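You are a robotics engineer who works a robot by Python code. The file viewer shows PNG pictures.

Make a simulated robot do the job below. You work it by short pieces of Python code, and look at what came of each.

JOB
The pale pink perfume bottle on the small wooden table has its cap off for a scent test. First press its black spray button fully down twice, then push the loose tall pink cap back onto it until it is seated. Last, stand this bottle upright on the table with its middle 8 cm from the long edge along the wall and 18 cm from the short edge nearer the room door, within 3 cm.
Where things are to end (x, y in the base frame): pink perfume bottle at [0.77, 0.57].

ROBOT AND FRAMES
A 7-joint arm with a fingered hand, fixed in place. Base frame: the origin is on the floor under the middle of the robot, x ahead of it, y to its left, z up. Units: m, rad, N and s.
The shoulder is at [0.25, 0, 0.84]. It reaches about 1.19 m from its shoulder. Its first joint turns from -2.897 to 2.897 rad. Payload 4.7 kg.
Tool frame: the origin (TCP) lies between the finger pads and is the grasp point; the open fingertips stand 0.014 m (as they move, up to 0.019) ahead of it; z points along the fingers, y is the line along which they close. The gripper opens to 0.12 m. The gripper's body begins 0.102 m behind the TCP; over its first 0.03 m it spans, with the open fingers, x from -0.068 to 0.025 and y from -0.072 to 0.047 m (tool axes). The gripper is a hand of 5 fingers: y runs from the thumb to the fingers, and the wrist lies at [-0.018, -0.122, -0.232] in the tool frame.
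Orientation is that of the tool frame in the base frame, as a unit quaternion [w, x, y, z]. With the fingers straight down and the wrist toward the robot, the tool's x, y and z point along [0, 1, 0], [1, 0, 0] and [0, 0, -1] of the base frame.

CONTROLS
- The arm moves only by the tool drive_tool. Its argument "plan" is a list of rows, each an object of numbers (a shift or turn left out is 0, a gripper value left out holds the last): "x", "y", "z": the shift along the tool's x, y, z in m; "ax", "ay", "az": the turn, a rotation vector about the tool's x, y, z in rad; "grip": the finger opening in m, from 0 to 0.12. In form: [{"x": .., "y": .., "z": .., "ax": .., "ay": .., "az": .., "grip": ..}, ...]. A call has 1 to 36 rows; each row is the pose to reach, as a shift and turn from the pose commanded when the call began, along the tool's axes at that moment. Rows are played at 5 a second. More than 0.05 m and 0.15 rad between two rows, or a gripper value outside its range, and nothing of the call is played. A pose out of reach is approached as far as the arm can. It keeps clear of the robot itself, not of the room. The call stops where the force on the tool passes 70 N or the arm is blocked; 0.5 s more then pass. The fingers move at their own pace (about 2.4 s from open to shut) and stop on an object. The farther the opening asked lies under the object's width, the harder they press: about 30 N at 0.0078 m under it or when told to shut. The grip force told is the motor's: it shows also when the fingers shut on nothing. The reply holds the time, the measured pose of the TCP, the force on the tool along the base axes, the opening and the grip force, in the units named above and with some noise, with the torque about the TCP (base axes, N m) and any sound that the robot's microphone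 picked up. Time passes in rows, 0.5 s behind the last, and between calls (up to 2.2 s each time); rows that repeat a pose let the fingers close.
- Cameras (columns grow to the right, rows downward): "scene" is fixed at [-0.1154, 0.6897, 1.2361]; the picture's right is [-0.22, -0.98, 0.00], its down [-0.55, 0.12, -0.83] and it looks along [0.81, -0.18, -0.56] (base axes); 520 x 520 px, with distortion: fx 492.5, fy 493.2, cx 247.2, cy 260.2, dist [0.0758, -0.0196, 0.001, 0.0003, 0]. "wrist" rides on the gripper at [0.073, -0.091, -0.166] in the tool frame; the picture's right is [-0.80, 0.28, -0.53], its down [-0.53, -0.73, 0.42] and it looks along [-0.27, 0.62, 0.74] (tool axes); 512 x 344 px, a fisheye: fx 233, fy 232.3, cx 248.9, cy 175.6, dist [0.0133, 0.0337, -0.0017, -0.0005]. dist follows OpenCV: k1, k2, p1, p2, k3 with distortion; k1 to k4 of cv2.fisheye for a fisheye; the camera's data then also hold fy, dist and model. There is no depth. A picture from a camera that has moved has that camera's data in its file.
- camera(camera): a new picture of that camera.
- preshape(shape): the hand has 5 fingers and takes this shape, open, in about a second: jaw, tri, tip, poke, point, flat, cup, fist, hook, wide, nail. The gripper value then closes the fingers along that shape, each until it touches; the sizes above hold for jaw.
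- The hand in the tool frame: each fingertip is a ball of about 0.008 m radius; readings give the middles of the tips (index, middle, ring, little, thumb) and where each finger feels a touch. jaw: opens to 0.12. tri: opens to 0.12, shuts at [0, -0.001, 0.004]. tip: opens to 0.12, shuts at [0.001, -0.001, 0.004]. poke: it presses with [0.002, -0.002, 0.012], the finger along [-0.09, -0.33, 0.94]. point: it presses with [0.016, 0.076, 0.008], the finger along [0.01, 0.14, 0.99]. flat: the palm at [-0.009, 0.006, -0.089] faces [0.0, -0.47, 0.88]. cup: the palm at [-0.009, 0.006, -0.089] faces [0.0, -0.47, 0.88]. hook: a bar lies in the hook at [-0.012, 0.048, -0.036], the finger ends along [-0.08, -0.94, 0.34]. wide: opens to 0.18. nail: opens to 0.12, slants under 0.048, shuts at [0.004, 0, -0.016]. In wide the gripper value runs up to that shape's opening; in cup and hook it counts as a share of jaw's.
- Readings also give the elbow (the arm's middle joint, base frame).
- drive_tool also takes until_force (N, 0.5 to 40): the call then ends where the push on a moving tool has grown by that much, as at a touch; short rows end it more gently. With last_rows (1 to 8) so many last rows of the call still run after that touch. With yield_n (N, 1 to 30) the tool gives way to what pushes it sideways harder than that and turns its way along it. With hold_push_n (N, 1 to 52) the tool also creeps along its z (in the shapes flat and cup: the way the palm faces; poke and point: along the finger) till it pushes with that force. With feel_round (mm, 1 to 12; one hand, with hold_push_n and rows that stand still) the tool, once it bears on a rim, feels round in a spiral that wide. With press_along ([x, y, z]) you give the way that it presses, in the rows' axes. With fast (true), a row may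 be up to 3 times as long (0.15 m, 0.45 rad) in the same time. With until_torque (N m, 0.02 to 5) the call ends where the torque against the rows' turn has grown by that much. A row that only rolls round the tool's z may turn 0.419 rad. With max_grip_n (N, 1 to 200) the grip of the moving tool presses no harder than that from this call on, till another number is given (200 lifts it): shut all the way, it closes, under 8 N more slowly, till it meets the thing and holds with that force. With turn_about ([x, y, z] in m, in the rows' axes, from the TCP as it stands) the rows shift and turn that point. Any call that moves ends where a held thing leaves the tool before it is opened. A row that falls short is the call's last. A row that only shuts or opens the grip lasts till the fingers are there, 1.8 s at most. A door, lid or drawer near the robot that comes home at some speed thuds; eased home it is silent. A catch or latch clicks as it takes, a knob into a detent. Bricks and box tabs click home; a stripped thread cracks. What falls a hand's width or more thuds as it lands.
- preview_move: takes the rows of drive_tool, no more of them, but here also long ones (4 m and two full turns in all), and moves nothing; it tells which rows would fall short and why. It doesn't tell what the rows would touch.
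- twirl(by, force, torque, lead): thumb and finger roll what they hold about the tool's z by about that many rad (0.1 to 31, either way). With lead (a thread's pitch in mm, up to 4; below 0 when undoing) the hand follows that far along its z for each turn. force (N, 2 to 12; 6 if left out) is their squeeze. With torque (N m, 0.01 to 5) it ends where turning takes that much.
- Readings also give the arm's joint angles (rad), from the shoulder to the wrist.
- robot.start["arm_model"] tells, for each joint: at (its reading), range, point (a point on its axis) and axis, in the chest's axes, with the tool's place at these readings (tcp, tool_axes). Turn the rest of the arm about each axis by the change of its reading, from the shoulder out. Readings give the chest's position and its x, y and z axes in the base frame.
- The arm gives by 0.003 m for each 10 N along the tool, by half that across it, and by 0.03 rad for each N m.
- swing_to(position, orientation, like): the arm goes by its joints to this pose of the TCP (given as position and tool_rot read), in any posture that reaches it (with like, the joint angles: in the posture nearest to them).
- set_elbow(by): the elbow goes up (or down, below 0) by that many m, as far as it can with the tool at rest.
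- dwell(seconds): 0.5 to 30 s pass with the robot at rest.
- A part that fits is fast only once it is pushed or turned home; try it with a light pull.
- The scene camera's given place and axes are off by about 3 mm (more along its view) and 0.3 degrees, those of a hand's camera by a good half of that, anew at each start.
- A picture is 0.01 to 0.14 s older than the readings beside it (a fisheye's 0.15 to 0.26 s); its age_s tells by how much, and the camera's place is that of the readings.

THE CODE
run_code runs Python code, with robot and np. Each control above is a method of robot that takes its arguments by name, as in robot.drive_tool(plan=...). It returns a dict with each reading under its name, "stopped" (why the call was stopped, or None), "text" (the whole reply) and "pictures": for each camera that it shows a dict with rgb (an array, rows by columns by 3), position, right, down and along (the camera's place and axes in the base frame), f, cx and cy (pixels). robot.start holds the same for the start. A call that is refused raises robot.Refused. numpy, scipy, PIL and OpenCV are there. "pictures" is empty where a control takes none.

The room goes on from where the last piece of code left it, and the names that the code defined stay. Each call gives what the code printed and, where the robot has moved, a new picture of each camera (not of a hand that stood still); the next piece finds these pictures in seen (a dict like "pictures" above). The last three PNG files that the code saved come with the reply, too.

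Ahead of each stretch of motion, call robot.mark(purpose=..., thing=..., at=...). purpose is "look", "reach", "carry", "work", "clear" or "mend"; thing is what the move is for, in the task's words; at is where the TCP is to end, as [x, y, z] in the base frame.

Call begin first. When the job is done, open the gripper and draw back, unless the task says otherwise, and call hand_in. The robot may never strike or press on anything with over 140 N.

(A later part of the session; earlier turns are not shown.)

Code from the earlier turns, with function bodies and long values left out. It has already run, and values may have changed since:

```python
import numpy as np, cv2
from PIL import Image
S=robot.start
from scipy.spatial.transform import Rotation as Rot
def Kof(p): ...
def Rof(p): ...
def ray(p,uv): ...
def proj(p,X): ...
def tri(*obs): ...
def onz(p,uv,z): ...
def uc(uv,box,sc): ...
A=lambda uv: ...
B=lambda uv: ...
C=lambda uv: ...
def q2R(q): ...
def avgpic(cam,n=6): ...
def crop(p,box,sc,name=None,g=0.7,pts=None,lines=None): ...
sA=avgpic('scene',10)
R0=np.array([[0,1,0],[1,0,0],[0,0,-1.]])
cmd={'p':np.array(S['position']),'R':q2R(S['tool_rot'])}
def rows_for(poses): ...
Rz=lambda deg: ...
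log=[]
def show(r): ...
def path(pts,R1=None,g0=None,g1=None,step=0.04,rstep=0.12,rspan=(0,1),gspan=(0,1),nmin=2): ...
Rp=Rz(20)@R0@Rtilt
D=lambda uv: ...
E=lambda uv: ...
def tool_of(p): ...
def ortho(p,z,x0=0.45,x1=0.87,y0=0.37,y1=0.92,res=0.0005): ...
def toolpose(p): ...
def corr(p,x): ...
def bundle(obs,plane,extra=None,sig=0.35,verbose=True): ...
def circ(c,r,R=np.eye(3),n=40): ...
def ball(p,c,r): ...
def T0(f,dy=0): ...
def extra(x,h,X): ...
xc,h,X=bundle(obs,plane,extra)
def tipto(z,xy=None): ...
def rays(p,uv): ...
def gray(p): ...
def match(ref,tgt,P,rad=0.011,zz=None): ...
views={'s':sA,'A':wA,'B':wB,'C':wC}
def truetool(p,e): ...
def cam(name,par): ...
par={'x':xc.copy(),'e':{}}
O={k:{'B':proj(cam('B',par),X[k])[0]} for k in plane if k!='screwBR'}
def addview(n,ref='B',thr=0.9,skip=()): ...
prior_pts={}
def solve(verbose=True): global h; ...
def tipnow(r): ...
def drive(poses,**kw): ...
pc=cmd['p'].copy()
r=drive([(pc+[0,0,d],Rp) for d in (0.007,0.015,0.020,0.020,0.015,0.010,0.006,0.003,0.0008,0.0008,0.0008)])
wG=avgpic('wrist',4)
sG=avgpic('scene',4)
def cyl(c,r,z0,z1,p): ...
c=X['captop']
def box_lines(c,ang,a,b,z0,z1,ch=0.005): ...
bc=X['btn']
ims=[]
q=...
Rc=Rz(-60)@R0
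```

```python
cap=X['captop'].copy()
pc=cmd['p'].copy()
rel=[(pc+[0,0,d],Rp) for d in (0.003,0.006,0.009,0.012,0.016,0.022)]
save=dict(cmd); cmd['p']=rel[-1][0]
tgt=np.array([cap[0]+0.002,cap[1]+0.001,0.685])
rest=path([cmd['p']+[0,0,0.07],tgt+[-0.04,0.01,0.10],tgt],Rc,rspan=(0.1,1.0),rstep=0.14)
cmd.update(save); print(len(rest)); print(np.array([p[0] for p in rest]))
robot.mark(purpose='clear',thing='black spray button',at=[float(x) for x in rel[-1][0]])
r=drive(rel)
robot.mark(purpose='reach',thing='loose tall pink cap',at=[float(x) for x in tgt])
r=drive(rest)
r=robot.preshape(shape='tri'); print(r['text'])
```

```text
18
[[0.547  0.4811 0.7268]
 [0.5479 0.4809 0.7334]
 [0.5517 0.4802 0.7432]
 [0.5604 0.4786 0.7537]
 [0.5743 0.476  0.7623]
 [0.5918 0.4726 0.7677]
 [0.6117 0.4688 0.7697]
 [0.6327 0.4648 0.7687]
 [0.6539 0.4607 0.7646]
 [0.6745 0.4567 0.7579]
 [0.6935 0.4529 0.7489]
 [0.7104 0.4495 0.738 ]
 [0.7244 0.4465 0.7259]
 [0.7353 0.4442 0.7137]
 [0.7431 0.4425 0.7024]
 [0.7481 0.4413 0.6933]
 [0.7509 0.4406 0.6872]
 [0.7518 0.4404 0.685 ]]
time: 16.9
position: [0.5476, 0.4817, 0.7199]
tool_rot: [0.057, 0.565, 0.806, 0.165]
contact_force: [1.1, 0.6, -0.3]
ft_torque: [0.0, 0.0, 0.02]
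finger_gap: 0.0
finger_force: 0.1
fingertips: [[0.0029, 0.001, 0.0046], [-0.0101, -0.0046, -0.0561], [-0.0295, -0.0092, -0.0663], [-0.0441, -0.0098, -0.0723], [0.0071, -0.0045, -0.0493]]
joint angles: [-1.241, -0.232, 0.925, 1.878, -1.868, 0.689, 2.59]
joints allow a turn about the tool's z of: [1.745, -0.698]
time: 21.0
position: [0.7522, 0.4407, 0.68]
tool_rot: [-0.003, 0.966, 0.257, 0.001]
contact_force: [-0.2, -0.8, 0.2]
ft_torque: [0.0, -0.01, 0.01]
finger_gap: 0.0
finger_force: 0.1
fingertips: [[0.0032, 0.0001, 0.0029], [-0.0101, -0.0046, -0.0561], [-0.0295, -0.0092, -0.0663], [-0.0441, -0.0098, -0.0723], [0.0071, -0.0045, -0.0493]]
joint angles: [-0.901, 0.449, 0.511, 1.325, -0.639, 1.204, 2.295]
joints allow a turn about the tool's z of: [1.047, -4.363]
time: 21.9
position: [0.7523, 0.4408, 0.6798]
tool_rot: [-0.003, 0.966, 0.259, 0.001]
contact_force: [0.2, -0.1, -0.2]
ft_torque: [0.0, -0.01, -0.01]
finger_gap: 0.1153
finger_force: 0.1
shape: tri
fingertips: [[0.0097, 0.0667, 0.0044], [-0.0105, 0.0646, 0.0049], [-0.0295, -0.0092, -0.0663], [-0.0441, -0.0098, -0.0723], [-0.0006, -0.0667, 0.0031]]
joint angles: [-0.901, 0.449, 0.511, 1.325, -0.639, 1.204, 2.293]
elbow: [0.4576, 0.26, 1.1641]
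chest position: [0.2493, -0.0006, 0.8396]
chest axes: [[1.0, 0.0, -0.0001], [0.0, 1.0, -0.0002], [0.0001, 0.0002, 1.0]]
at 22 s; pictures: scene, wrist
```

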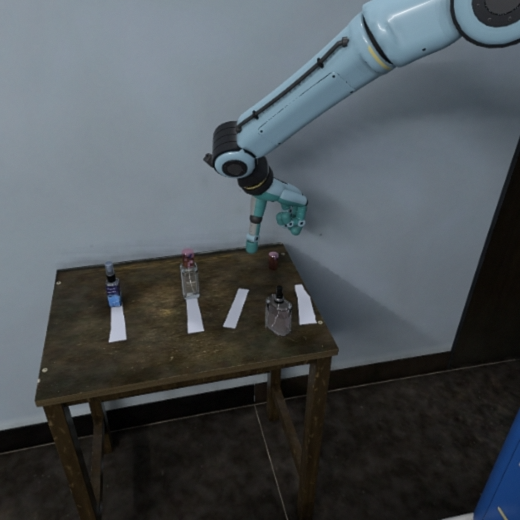

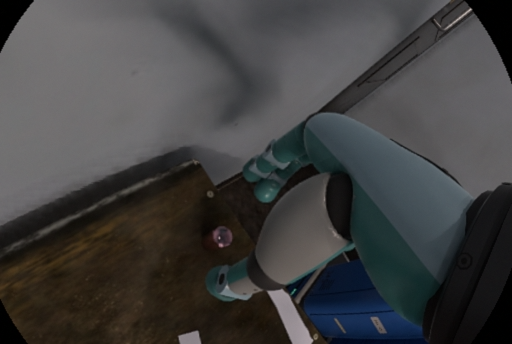

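```python
cmd['p'][2]-=0.0048
rH=r
sH=avgpic('scene',8); wH=avgpic('wrist',8); views['H']=wH
par['e']['H']=np.zeros(6)
q=cam('H',par); print(toolpose(wH)[0])
crop(q,(150,140,330,344),6,'a.png',g=0.55,pts=[X[k] for k in X],lines=cyl(cap,0.0102,h,cap[2],q))
crop(q,(192,215,245,260),20,'b.png',g=0.5,lines=cyl(cap,0.0102,h,cap[2],q))
Image.fromarray(np.hstack([crop(sA,(255,280,305,345),12),crop(sH,(255,280,305,345),12)])).save('c.png')
```

```text
[0.7515 0.4426 0.6805]
at 22 s; pictures: a.png, b.png, c.png
```

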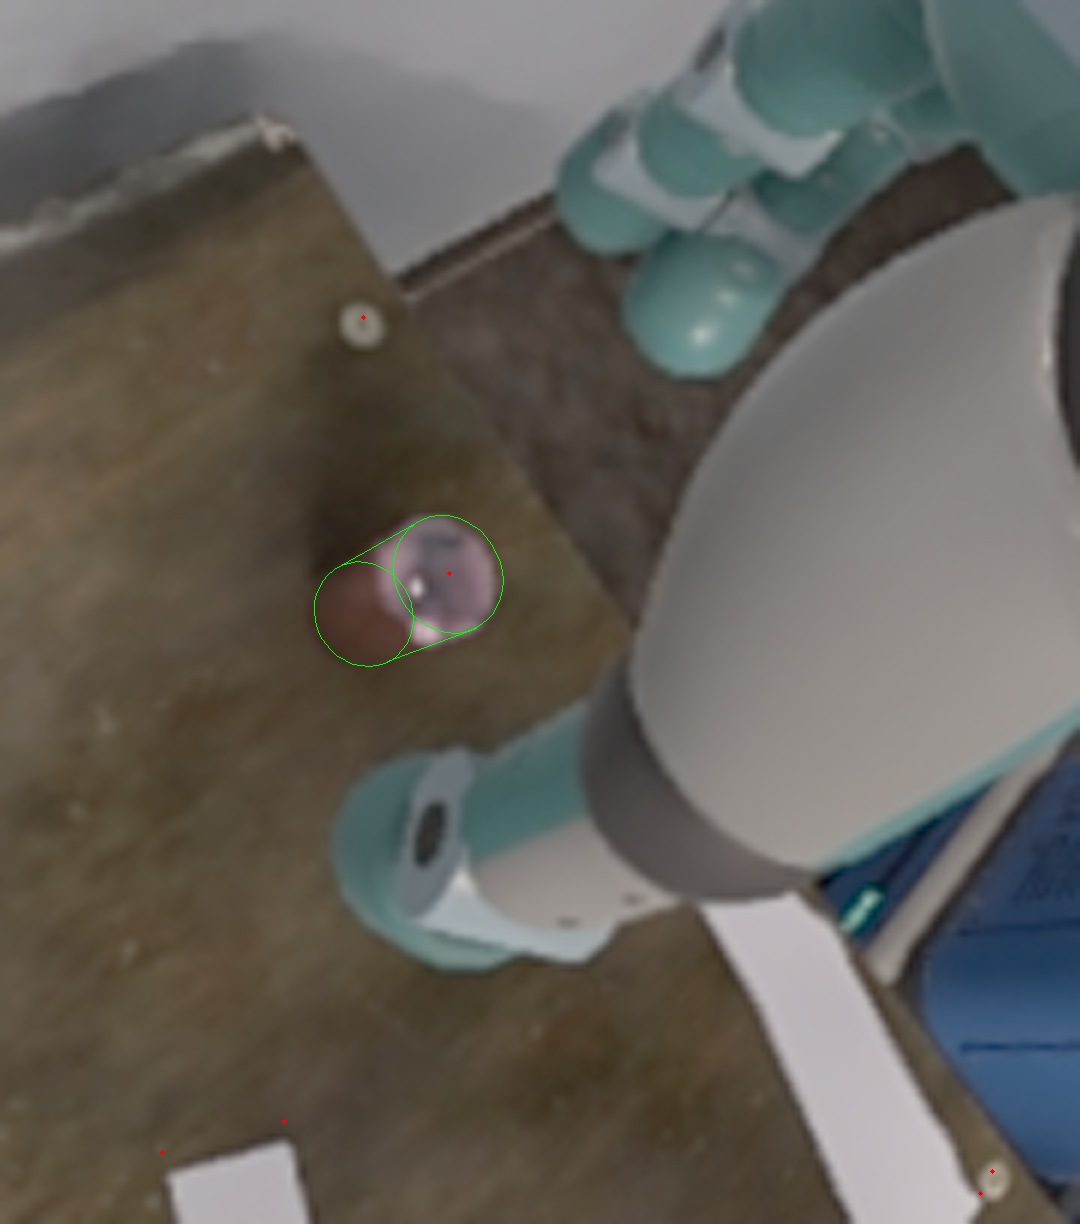

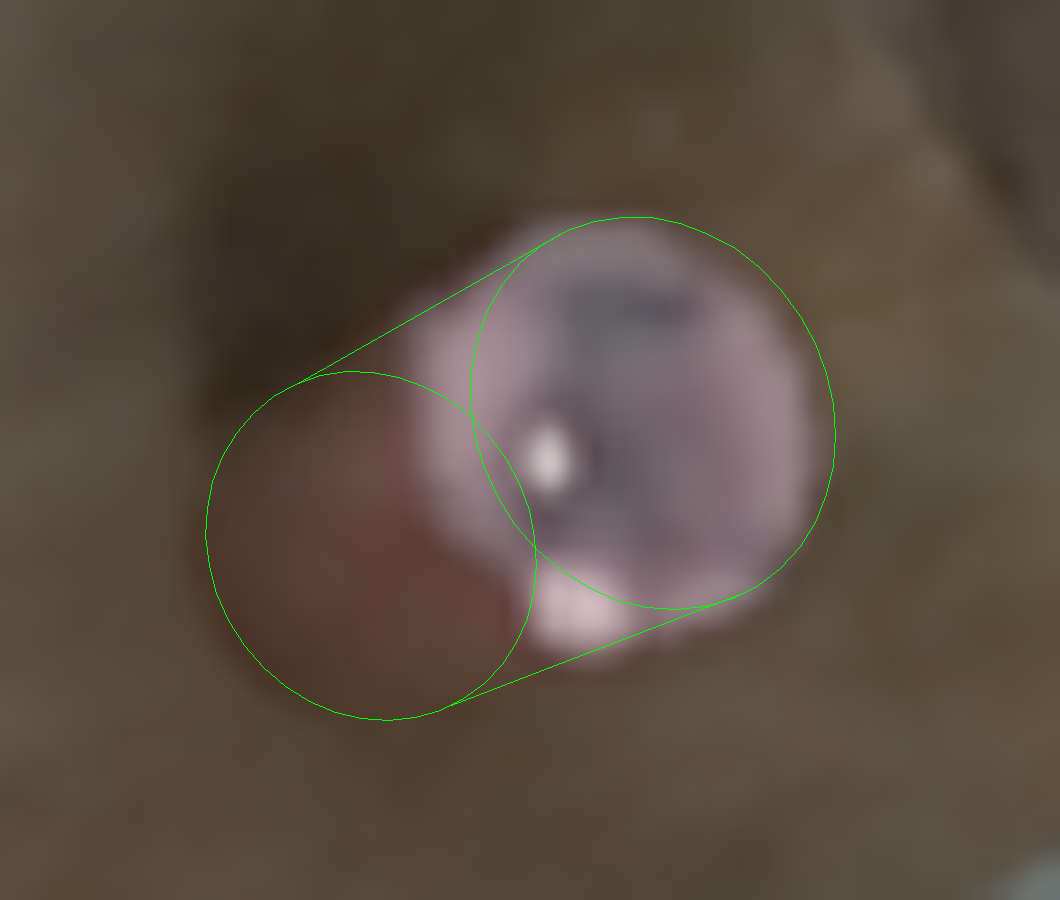

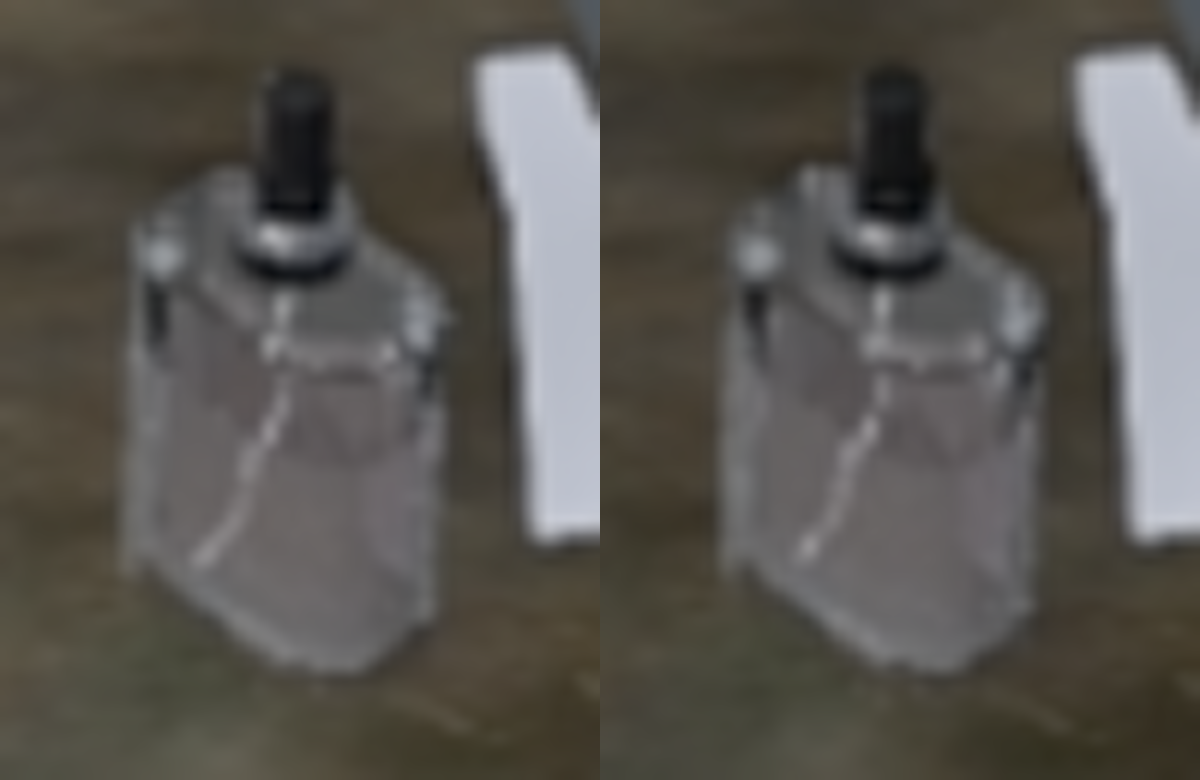

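```python
Hh=lambda uv:np.array(uc(uv,(150,140),6))
O['screwBR']['H']=Hh((363,326)); O['screwFR']['H']=Hh((994,1180))
for k in ('p3','p4'):
    P=onz(cam('B',par),O[k]['B'],h); uv,s=match(cam('B',par),cam('H',par),P,rad=0.008); print(k,uv,s,Hh((290,1140)),Hh((168,1173)))
    if uv is not None: O[k]['H']=uv
O['captop']['H']=np.array(uc((632,428),(192,215),20))
reads={'A':S,'B':log[0],'C':log[1],'H':rH}
for n,rr in reads.items():
    t,R=toolpose(views[n]); Rr=q2R(rr['tool_rot']); print(n,'dpos',t-rr['position'],'drot',Rot.from_matrix(R@Rr.T).as_rotvec(),'cam dpos tool',Rr.T@(views[n]['position']-rr['position']))
solve(True)
```

```text
p3 [196.7971 328.9708] 0.9773658007500341 [197.8333 329.5   ] [177.5 335. ]
p4 None 0 [197.8333 329.5   ] [177.5 335. ]
A dpos [0. 0. 0.] drot [-0. -0. -0.] cam dpos tool [ 0.0725 -0.0894 -0.1658]
B dpos [-0.0005 -0.0022  0.0001] drot [-0.0036 -0.0032  0.0006] cam dpos tool [ 0.071  -0.0909 -0.1661]
C dpos [-0.0008 -0.0021 -0.    ] drot [-0.0034  0.0002 -0.0015] cam dpos tool [ 0.0714 -0.0905 -0.1663]
H dpos [-0.0008  0.0018  0.0007] drot [-0.0018  0.0034  0.0001] cam dpos tool [ 0.0733 -0.0913 -0.1663]
cost 16.9 dof 124 h 0.6017 x [ 0.0014  0.0006 -0.0003 -0.0063 -0.0039  0.0007  0.0012  0.0013  0.0033 -0.0016  0.0027 -0.0018]
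A [ 0.     -0.0001  0.     -0.     -0.     -0.0011] tcp [0.446  0.3812 0.9576] given [0.4459 0.3815 0.9576]
B [-0.0001  0.0009 -0.0007 -0.0032 -0.0014  0.0003] tcp [0.5376 0.4836 0.783 ] given [0.5375 0.4833 0.7838]
C [-0.0001 -0.0001  0.0016  0.0015 -0.0009  0.0004] tcp [0.5458 0.4795 0.7264] given [0.5457 0.4793 0.7245]
H [ 0.0003 -0.0005 -0.0004 -0.0013 -0.0007  0.0001] tcp [0.7519 0.4418 0.6803] given [0.7515 0.4426 0.6805]
screwFR [0.5539 0.3985 0.6016] [0.0012 0.001  0.0013] {'B': [0.1, 0.0], 's': [-0.0, 0.1], 'A': [-0.1, -0.0], 'C': [0.1, -0.0], 'H': [-0.0, 0.0]}
screwBL [0.7952 0.8991 0.6015] [0.0024 0.002  0.0013] {'B': [0.0, -0.1], 's': [0.2, 0.1], 'A': [-0.2, -0.3]}
screwFL [0.5427 0.8964 0.6019] [0.0018 0.0019 0.0013] {'B': [-0.0, 0.1], 's': [-0.1, -0.0], 'A': [0.1, 0.2], 'C': [0.1, -0.0]}
p1 [0.5821 0.5834 0.6015] [0.0013 0.0011 0.0013] {'B': [0.0, -0.1], 's': [0.1, -0.0], 'A': [0.2, 0.1], 'C': [-0.1, -0.1]}
p2 [0.5716 0.5614 0.6017] [0.0012 0.001  0.0013] {'B': [-0.0, 0.0], 's': [-0.0, -0.0], 'A': [0.0, -0.1], 'C': [-0.0, 0.1]}
p3 [0.6842 0.5104 0.6019] [0.0012 0.001  0.0012] {'B': [-0.1, -0.0], 's': [-0.3, 0.1], 'A': [-0.2, 0.0], 'C': [0.2, 0.1], 'H': [0.0, -0.1]}
p4 [0.6939 0.5302 0.6017] [0.0014 0.0011 0.0013] {'B': [0.1, -0.0], 's': [-0.1, 0.1], 'A': [-0.0, 0.1], 'C': [0.0, 0.0]}
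p5 [0.5783 0.6504 0.6017] [0.0014 0.0012 0.0013] {'B': [-0.0, 0.0], 's': [-0.0, -0.1], 'A': [0.1, -0.0], 'C': [-0.0, 0.0]}
p6 [0.5784 0.6194 0.6017] [0.0013 0.0011 0.0013] {'B': [-0.0, 0.1], 's': [-0.0, -0.1], 'A': [-0.0, -0.1], 'C': [-0.0, 0.1]}
p7 [0.5862 0.7932 0.6018] [0.0016 0.0016 0.0013] {'B': [0.0, 0.0], 's': [-0.1, 0.0], 'A': [0.1, 0.0], 'C': [-0.1, 0.0]}
p8 [0.5873 0.7614 0.6016] [0.0016 0.0015 0.0013] {'B': [0.0, 0.0], 's': [0.0, -0.0], 'A': [-0.1, -0.1], 'C': [0.0, 0.0]}
p9 [0.5555 0.4397 0.6017] [0.0011 0.001  0.0013] {'B': [-0.0, -0.0], 's': [0.1, -0.0], 'A': [0.1, 0.0], 'C': [-0.1, -0.0]}
p10 [0.5533 0.405  0.6016] [0.0011 0.001  0.0013] {'B': [0.0, 0.0], 's': [0.1, -0.0], 'A': [-0.1, -0.1], 'C': [0.0, -0.0]}
spot [0.5208 0.6858 0.6016] [0.0014 0.0013 0.0013] {'B': [0.0, -0.0], 's': [0.1, 0.0], 'A': [-0.0, 0.0], 'C': [-0.0, -0.1]}
spot2 [0.5192 0.4403 0.6016] [0.0011 0.001  0.0013] {'B': [-0.1, 0.0], 's': [0.1, -0.1], 'A': [-0.1, 0.0], 'C': [0.0, -0.0]}
screwBR [0.7981 0.4037 0.6018] [0.0014 0.0013 0.0013] {'s': [-0.0, -0.0], 'A': [0.1, 0.1], 'H': [-0.0, 0.0]}
btn [0.5481 0.4841 0.7032] [0.0012 0.0009 0.0009] {'s': [-0.0, 0.0], 'A': [0.1, 0.1], 'B': [-0.2, 0.0], 'C': [0.2, -0.1]}
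captop [0.7503 0.44   0.6372] [0.0012 0.0012 0.0013] {'s': [-0.1, 0.1], 'A': [0.2, -0.0], 'H': [0.0, 0.0]}
at 22 s; pictures: none, as the robot has not moved
```

```python
cap=X['captop'].copy(); tH=truetool(wH,par['e']['H'])[0]
off=cmd['p']-tH; print('cmd minus true',off)
g=np.array([cap[0],cap[1],0.630])-Rc@np.array([-0.0004,0.0005,0])+off
robot.mark(purpose='reach',thing='loose tall pink cap',at=[float(x) for x in g])
r=drive(path([g+[0,0,0.02],g],g0=0.11,g1=0.036,gspan=(0,0.8),nmin=9))
sI=avgpic('scene',6); wI=avgpic('wrist',6); rI=r
views['I']=wI; par['e']['I']=par['e']['H'].copy(); q=cam('I',par)
crop(q,(190,170,290,270),10,'a.png',g=0.55,lines=cyl(cap,0.0102,h,cap[2],q))
crop(sI,(245,220,305,280),16,'b.png')
```

```text
cmd minus true [-0.0001 -0.0014 -0.0001]
time: 24.3
position: [0.7507, 0.4385, 0.6318]
tool_rot: [-0.003, 0.966, 0.259, 0.001]
contact_force: [-1.0, 0.1, -0.7]
ft_torque: [0.0, 0.0, 0.02]
finger_gap: 0.0345
finger_force: 0.0
fingertips: [[0.0101, 0.0231, 0.0039], [-0.0113, 0.0234, 0.0037], [-0.0295, -0.0077, -0.0676], [-0.0425, -0.0106, -0.0748], [0.0016, -0.0216, 0.0016]]
joint angles: [-0.901, 0.494, 0.546, 1.316, -0.658, 1.147, 2.34]
joints allow a turn about the tool's z of: [1.047, -4.363]
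at 24 s; pictures: scene, wrist, a.png, b.png
```

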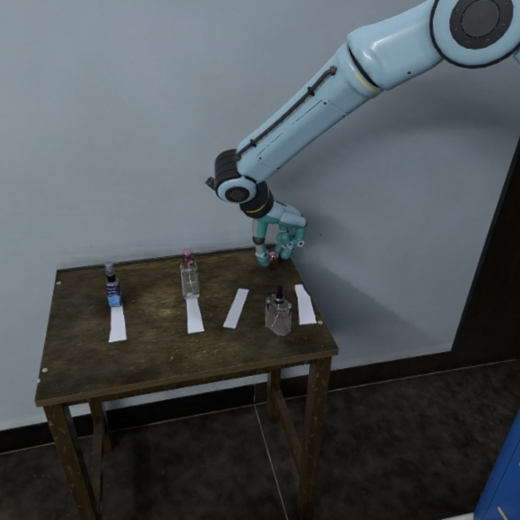

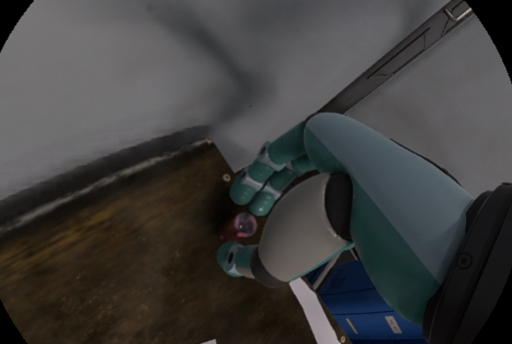

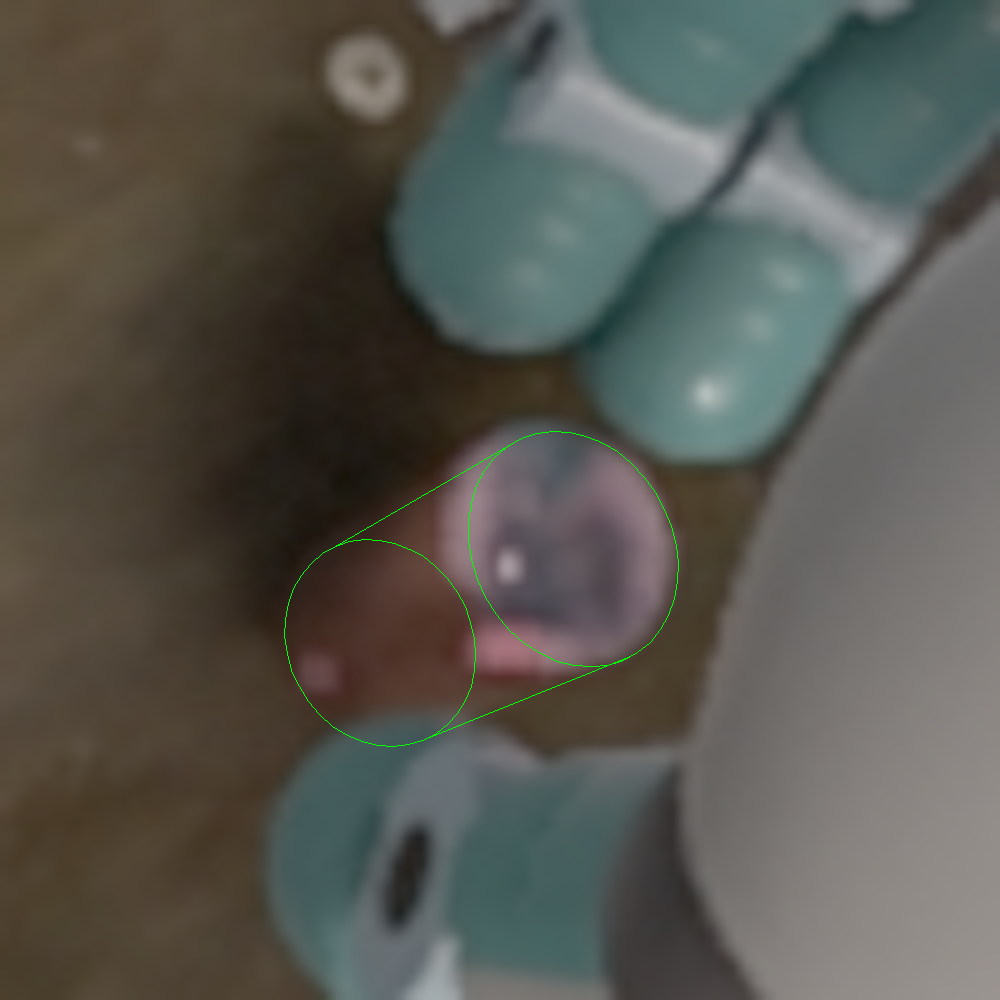

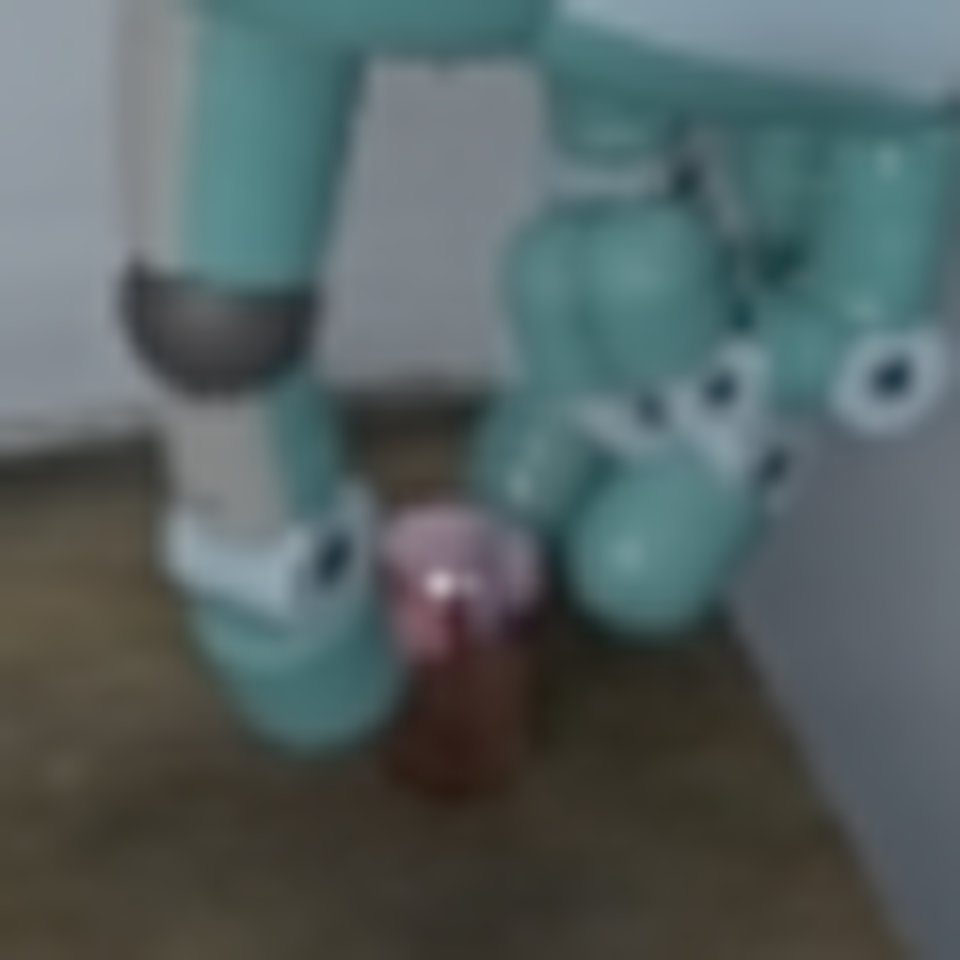

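```python
tI,RI=truetool(wI,par['e']['I'])
cI=RI.T@(onz(q,uc((566,543),(190,170),10),cap[2])-tI); print('cap top in tool',cI)
d=np.array([cI[0]-0.0,cI[1]-0.0025,0.002]); print(d)
g=cmd['p']+Rc@d
robot.mark(purpose='reach',thing='loose tall pink cap',at=[float(x) for x in g])
r=drive([(g,Rc,0.032),(g,Rc,0.026),(g,Rc,0.0),(g,Rc,0.0),(g,Rc,0.0)],max_grip_n=14)
sJ=avgpic('scene',6); wJ=avgpic('wrist',6); rJ=r
views['J']=wJ; par['e']['J']=par['e']['H'].copy(); q=cam('J',par)
crop(q,(190,170,290,270),10,'a.png',g=0.55,lines=cyl(cap,0.0102,h,cap[2],q))
qs=corr(sJ,par['x']); crop(qs,(245,220,305,280),16,'b.png',lines=cyl(cap,0.0102,h,cap[2],qs))
```

```text
cap top in tool [-0.0005 -0.0002 -0.0049]
[-0.0005 -0.0027  0.002 ]
time: 26.8
position: [0.7482, 0.4411, 0.6297]
tool_rot: [-0.003, 0.966, 0.259, 0.001]
contact_force: [0.3, 0.1, 1.2]
mean force: [0.01, 0.13, -0.01]
ft_torque: [0.02, 0.01, 0.0]
finger_gap: 0.014
finger_force: 14.0
fingertips: [[0.0106, 0.0158, 0.0048], [-0.0104, 0.0148, 0.0041], [-0.0295, -0.0071, -0.0769], [-0.0445, -0.0063, -0.0832], [-0.0005, -0.0152, 0.0034]]
touch: [[0.0057, 0.0102, 0.0053], [-0.0061, 0.0107, 0.0041], -, -, [-0.0004, -0.0082, 0.0029]]
joint angles: [-0.906, 0.499, 0.548, 1.312, -0.656, 1.147, 2.346]
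joints allow a turn about the tool's z of: [1.047, -4.363]
at 27 s; pictures: scene, wrist, a.png, b.png
```

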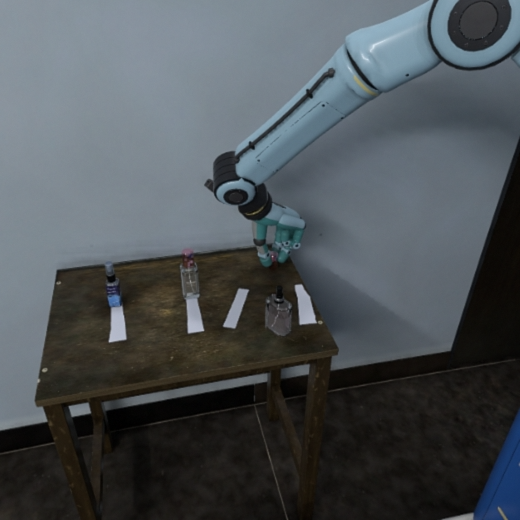

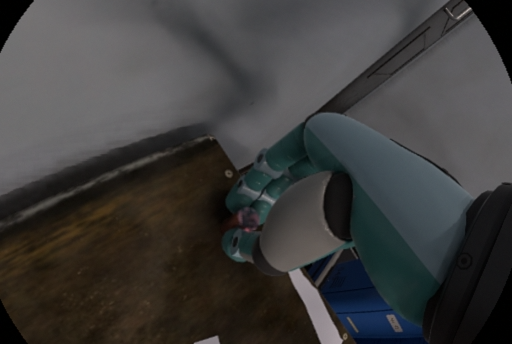

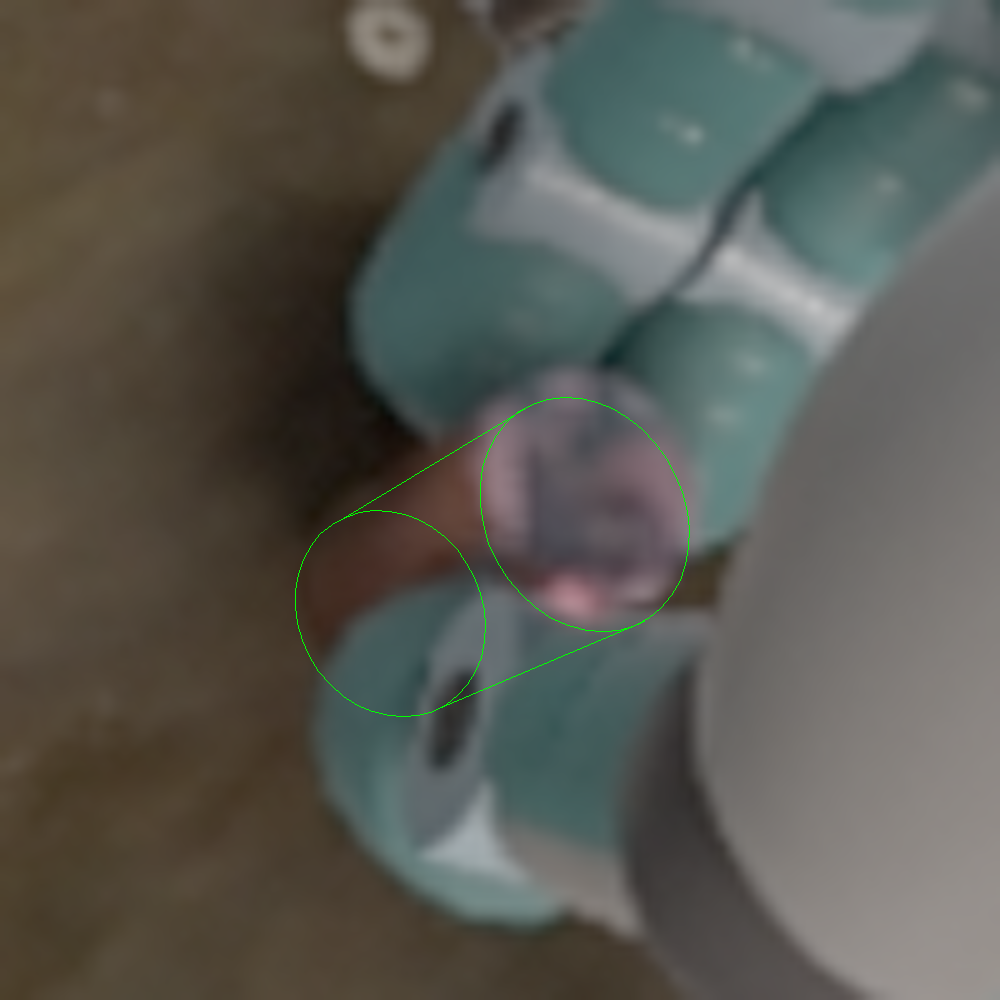

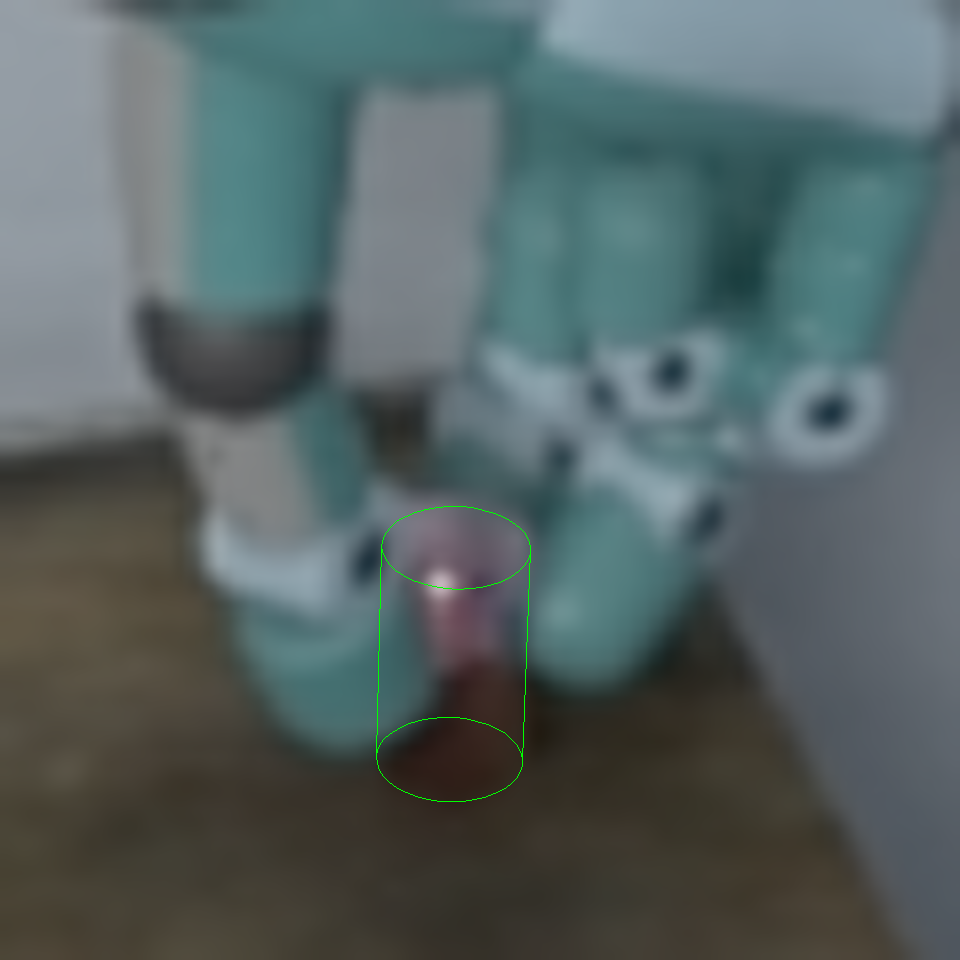

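```python
btn=X['btn']+[0.0003,0.0006,0]
capo=np.array([-0.0002,0.002,0.028])
tgt=btn+[0,0,0.007]-Rc@capo+[0,-0.0008,0]
robot.mark(purpose='carry',thing='loose tall pink cap',at=[float(x) for x in tgt])
P=path([cmd['p']+[0,0,0.12],[0.60,0.472,0.80],tgt+[0,0,0.06],tgt],step=0.03)
print(np.array([p[0] for p in P]))
r=drive(P); rK=r
sK=avgpic('scene',10); wK=avgpic('wrist',10)
views['K']=wK; par['e']['K']=np.zeros(6); q=cam('K',par)
crop(q,(175,180,275,280),10,'a.png',g=0.55)
crop(sK,(250,240,310,320),14,'b.png')
```

```text
[[0.7485 0.4413 0.6314]
 [0.7478 0.4415 0.6413]
 [0.7452 0.442  0.6564]
 [0.7392 0.4433 0.6754]
 [0.7284 0.4455 0.6962]
 [0.7127 0.4488 0.7171]
 [0.6927 0.4531 0.7364]
 [0.6694 0.4581 0.753 ]
 [0.6441 0.4636 0.7663]
 [0.6181 0.4693 0.7756]
 [0.5928 0.475  0.7798]
 [0.5701 0.4803 0.777 ]
 [0.5546 0.484  0.7656]
 [0.5488 0.4854 0.7515]
 [0.5477 0.4857 0.7417]
 [0.5476 0.4857 0.7382]]
time: 30.4
position: [0.5486, 0.4853, 0.7398]
tool_rot: [-0.003, 0.966, 0.259, 0.001]
contact_force: [0.6, -0.3, 0.3]
ft_torque: [-0.01, 0.0, 0.01]
finger_gap: 0.0141
finger_force: 13.7
fingertips: [[0.0098, 0.0153, 0.0035], [-0.0104, 0.0148, 0.0041], [-0.03, -0.0052, -0.0782], [-0.0444, -0.0061, -0.0839], [-0.0005, -0.0152, 0.0034]]
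touch: [[0.0062, 0.0113, 0.0036], [-0.0056, 0.0108, 0.0036], -, -, [-0.0003, -0.0081, 0.0034]]
joint angles: [-1.208, 0.281, 0.482, 1.517, -0.499, 1.335, 2.496]
joints allow a turn about the tool's z of: [0.698, -4.538]
at 30 s; pictures: scene, wrist, a.png, b.png
```

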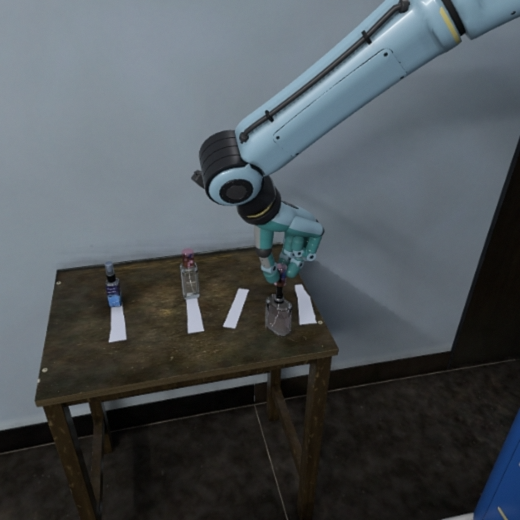

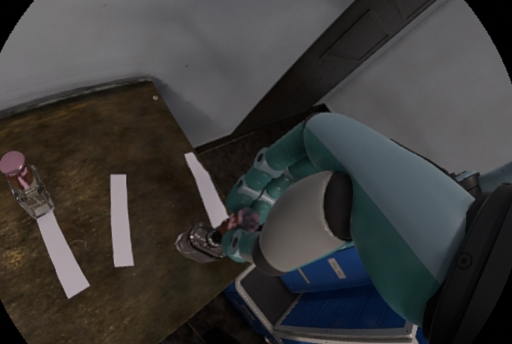

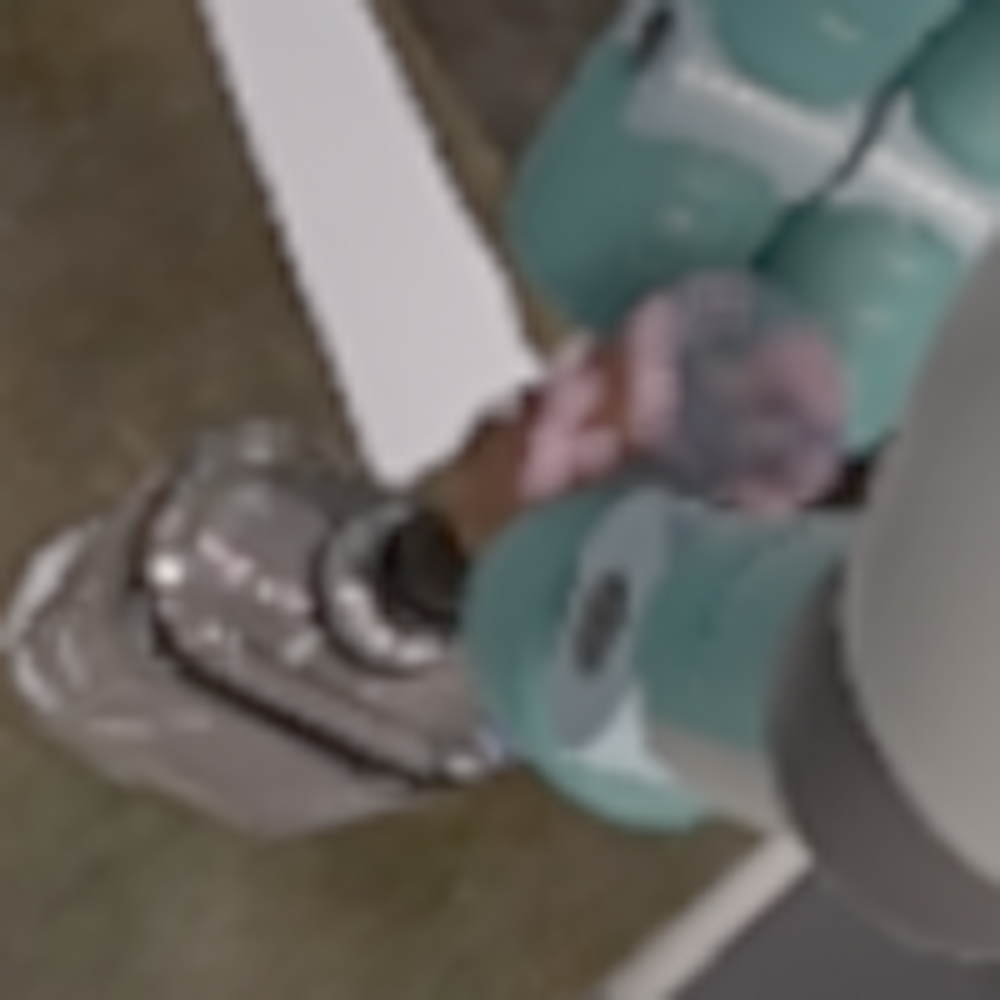

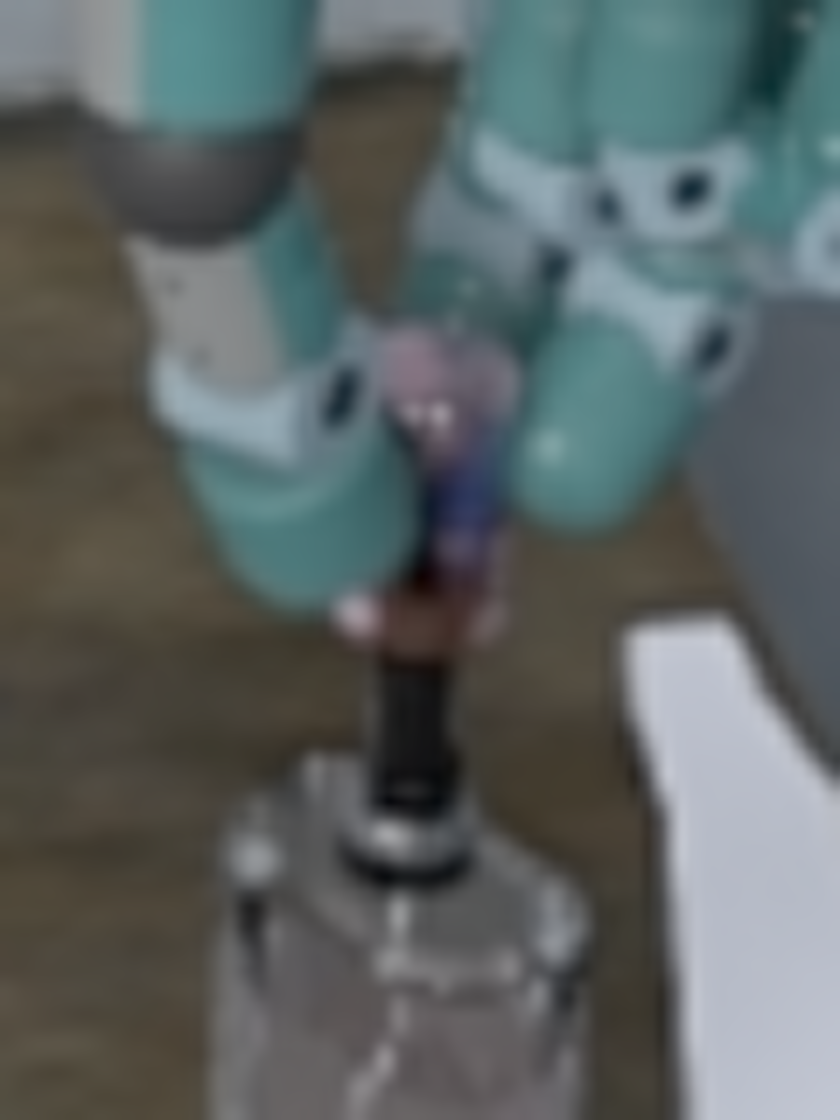

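```python
addview('K',skip=('screwBL','screwFL','screwFR','p10','p9','spot2','p7','p8'))
uv,s=match(cam('H',par),cam('K',par),X['screwBR'],rad=0.007); print(uv,s); O['screwBR']['K']=uv
solve(False)
q=cam('K',par); qs=corr(sK,par['x']); tK,RK=truetool(wK,par['e']['K'])
def cyl2(a,b,r,p):
    a=np.array(a);b=np.array(b);w=(b-a)/np.linalg.norm(b-a);n=np.cross(w,(a+b)/2-p['position']);n/=np.linalg.norm(n);Rr=np.stack([n,np.cross(w,n),w],1)
    return [circ(a,r,Rr),circ(b,r,Rr),np.array([a+r*n,b+r*n]),np.array([a-r*n,b-r*n])]
def neck(c,p,zt=0.7033):
    return cyl(c,0.0053,0.690,zt,p)+[circ([c[0],c[1],0.6795],0.0064),circ([c[0],c[1],0.6745],0.0097)]
ct=tK+RK@np.array([0.0,0.0025,-0.0078]); cb=tK+RK@np.array([0.0,0.0025,0.028]); print(ct,cb,btn)
crop(q,(200,200,265,255),18,'a.png',g=0.55,lines=cyl2(cb,ct,0.0102,q)+neck(btn,q)[4:])
crop(qs,(265,258,297,308),22,'b.png',lines=cyl2(cb,ct,0.0102,qs)+neck(btn,qs)[2:])
qc=cam('C',par); crop(qc,(195,218,245,268),18,'c.png',g=0.5,lines=neck(X['btn'],qc))
```

```text
K p1 [-1.8   1.09] 0.996 | K p2 [-1.86  1.14] 0.998 | K p3 [-1.69  1.07] 0.99 | K p4 [-1.41  1.17] 0.994 | K p5 [-1.7   1.32] 0.993 | K p6 [-2.08  1.29] 0.995 | 
[154.9353  97.576 ] 0.973335143248045
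cost 19.5 dof 138 h 0.6014 x [ 0.0011  0.0005 -0.0003 -0.0066 -0.0038  0.0009  0.0012  0.0013  0.0036 -0.0016  0.0029 -0.0017]
A [ 0.0001 -0.      0.      0.0004  0.0004 -0.0011] tcp [0.4459 0.3815 0.9576] given [0.4459 0.3815 0.9576]
B [-0.0001  0.001  -0.0008 -0.0029 -0.0008  0.0004] tcp [0.5375 0.4838 0.7829] given [0.5375 0.4833 0.7838]
C [-0.0001  0.      0.0016  0.0017 -0.0003  0.0005] tcp [0.5456 0.4797 0.7262] given [0.5457 0.4793 0.7245]
H [ 0.0004 -0.0002 -0.0005 -0.0006 -0.0007 -0.0001] tcp [0.752  0.4422 0.6802] given [0.7515 0.4426 0.6805]
I [ 0.  0.  0. -0. -0.  0.] tcp [0.7512 0.4413 0.6325] given [0.7512 0.4413 0.6325]
J [ 0. -0.  0. -0.  0. -0.] tcp [0.7493 0.4433 0.6311] given [0.7493 0.4433 0.6311]
K [-0.0001 -0.0006  0.0003 -0.0042 -0.0009  0.0003] tcp [0.5483 0.4872 0.7407] given [0.5481 0.4887 0.74  ]
btn [0.5481 0.4843 0.7031] [0.0011 0.0008 0.0009] {'s': [-0.0, 0.0], 'A': [0.1, 0.1], 'B': [-0.2, 0.0], 'C': [0.2, -0.1]}
captop [0.7504 0.4402 0.6369] [0.0011 0.0011 0.0013] {'s': [-0.1, 0.1], 'A': [0.2, -0.0], 'H': [0.0, 0.0]}
[0.5495 0.485  0.7485] [0.5495 0.485  0.7127] [0.5484 0.4847 0.7032]
at 30 s; pictures: a.png, b.png, c.png
```

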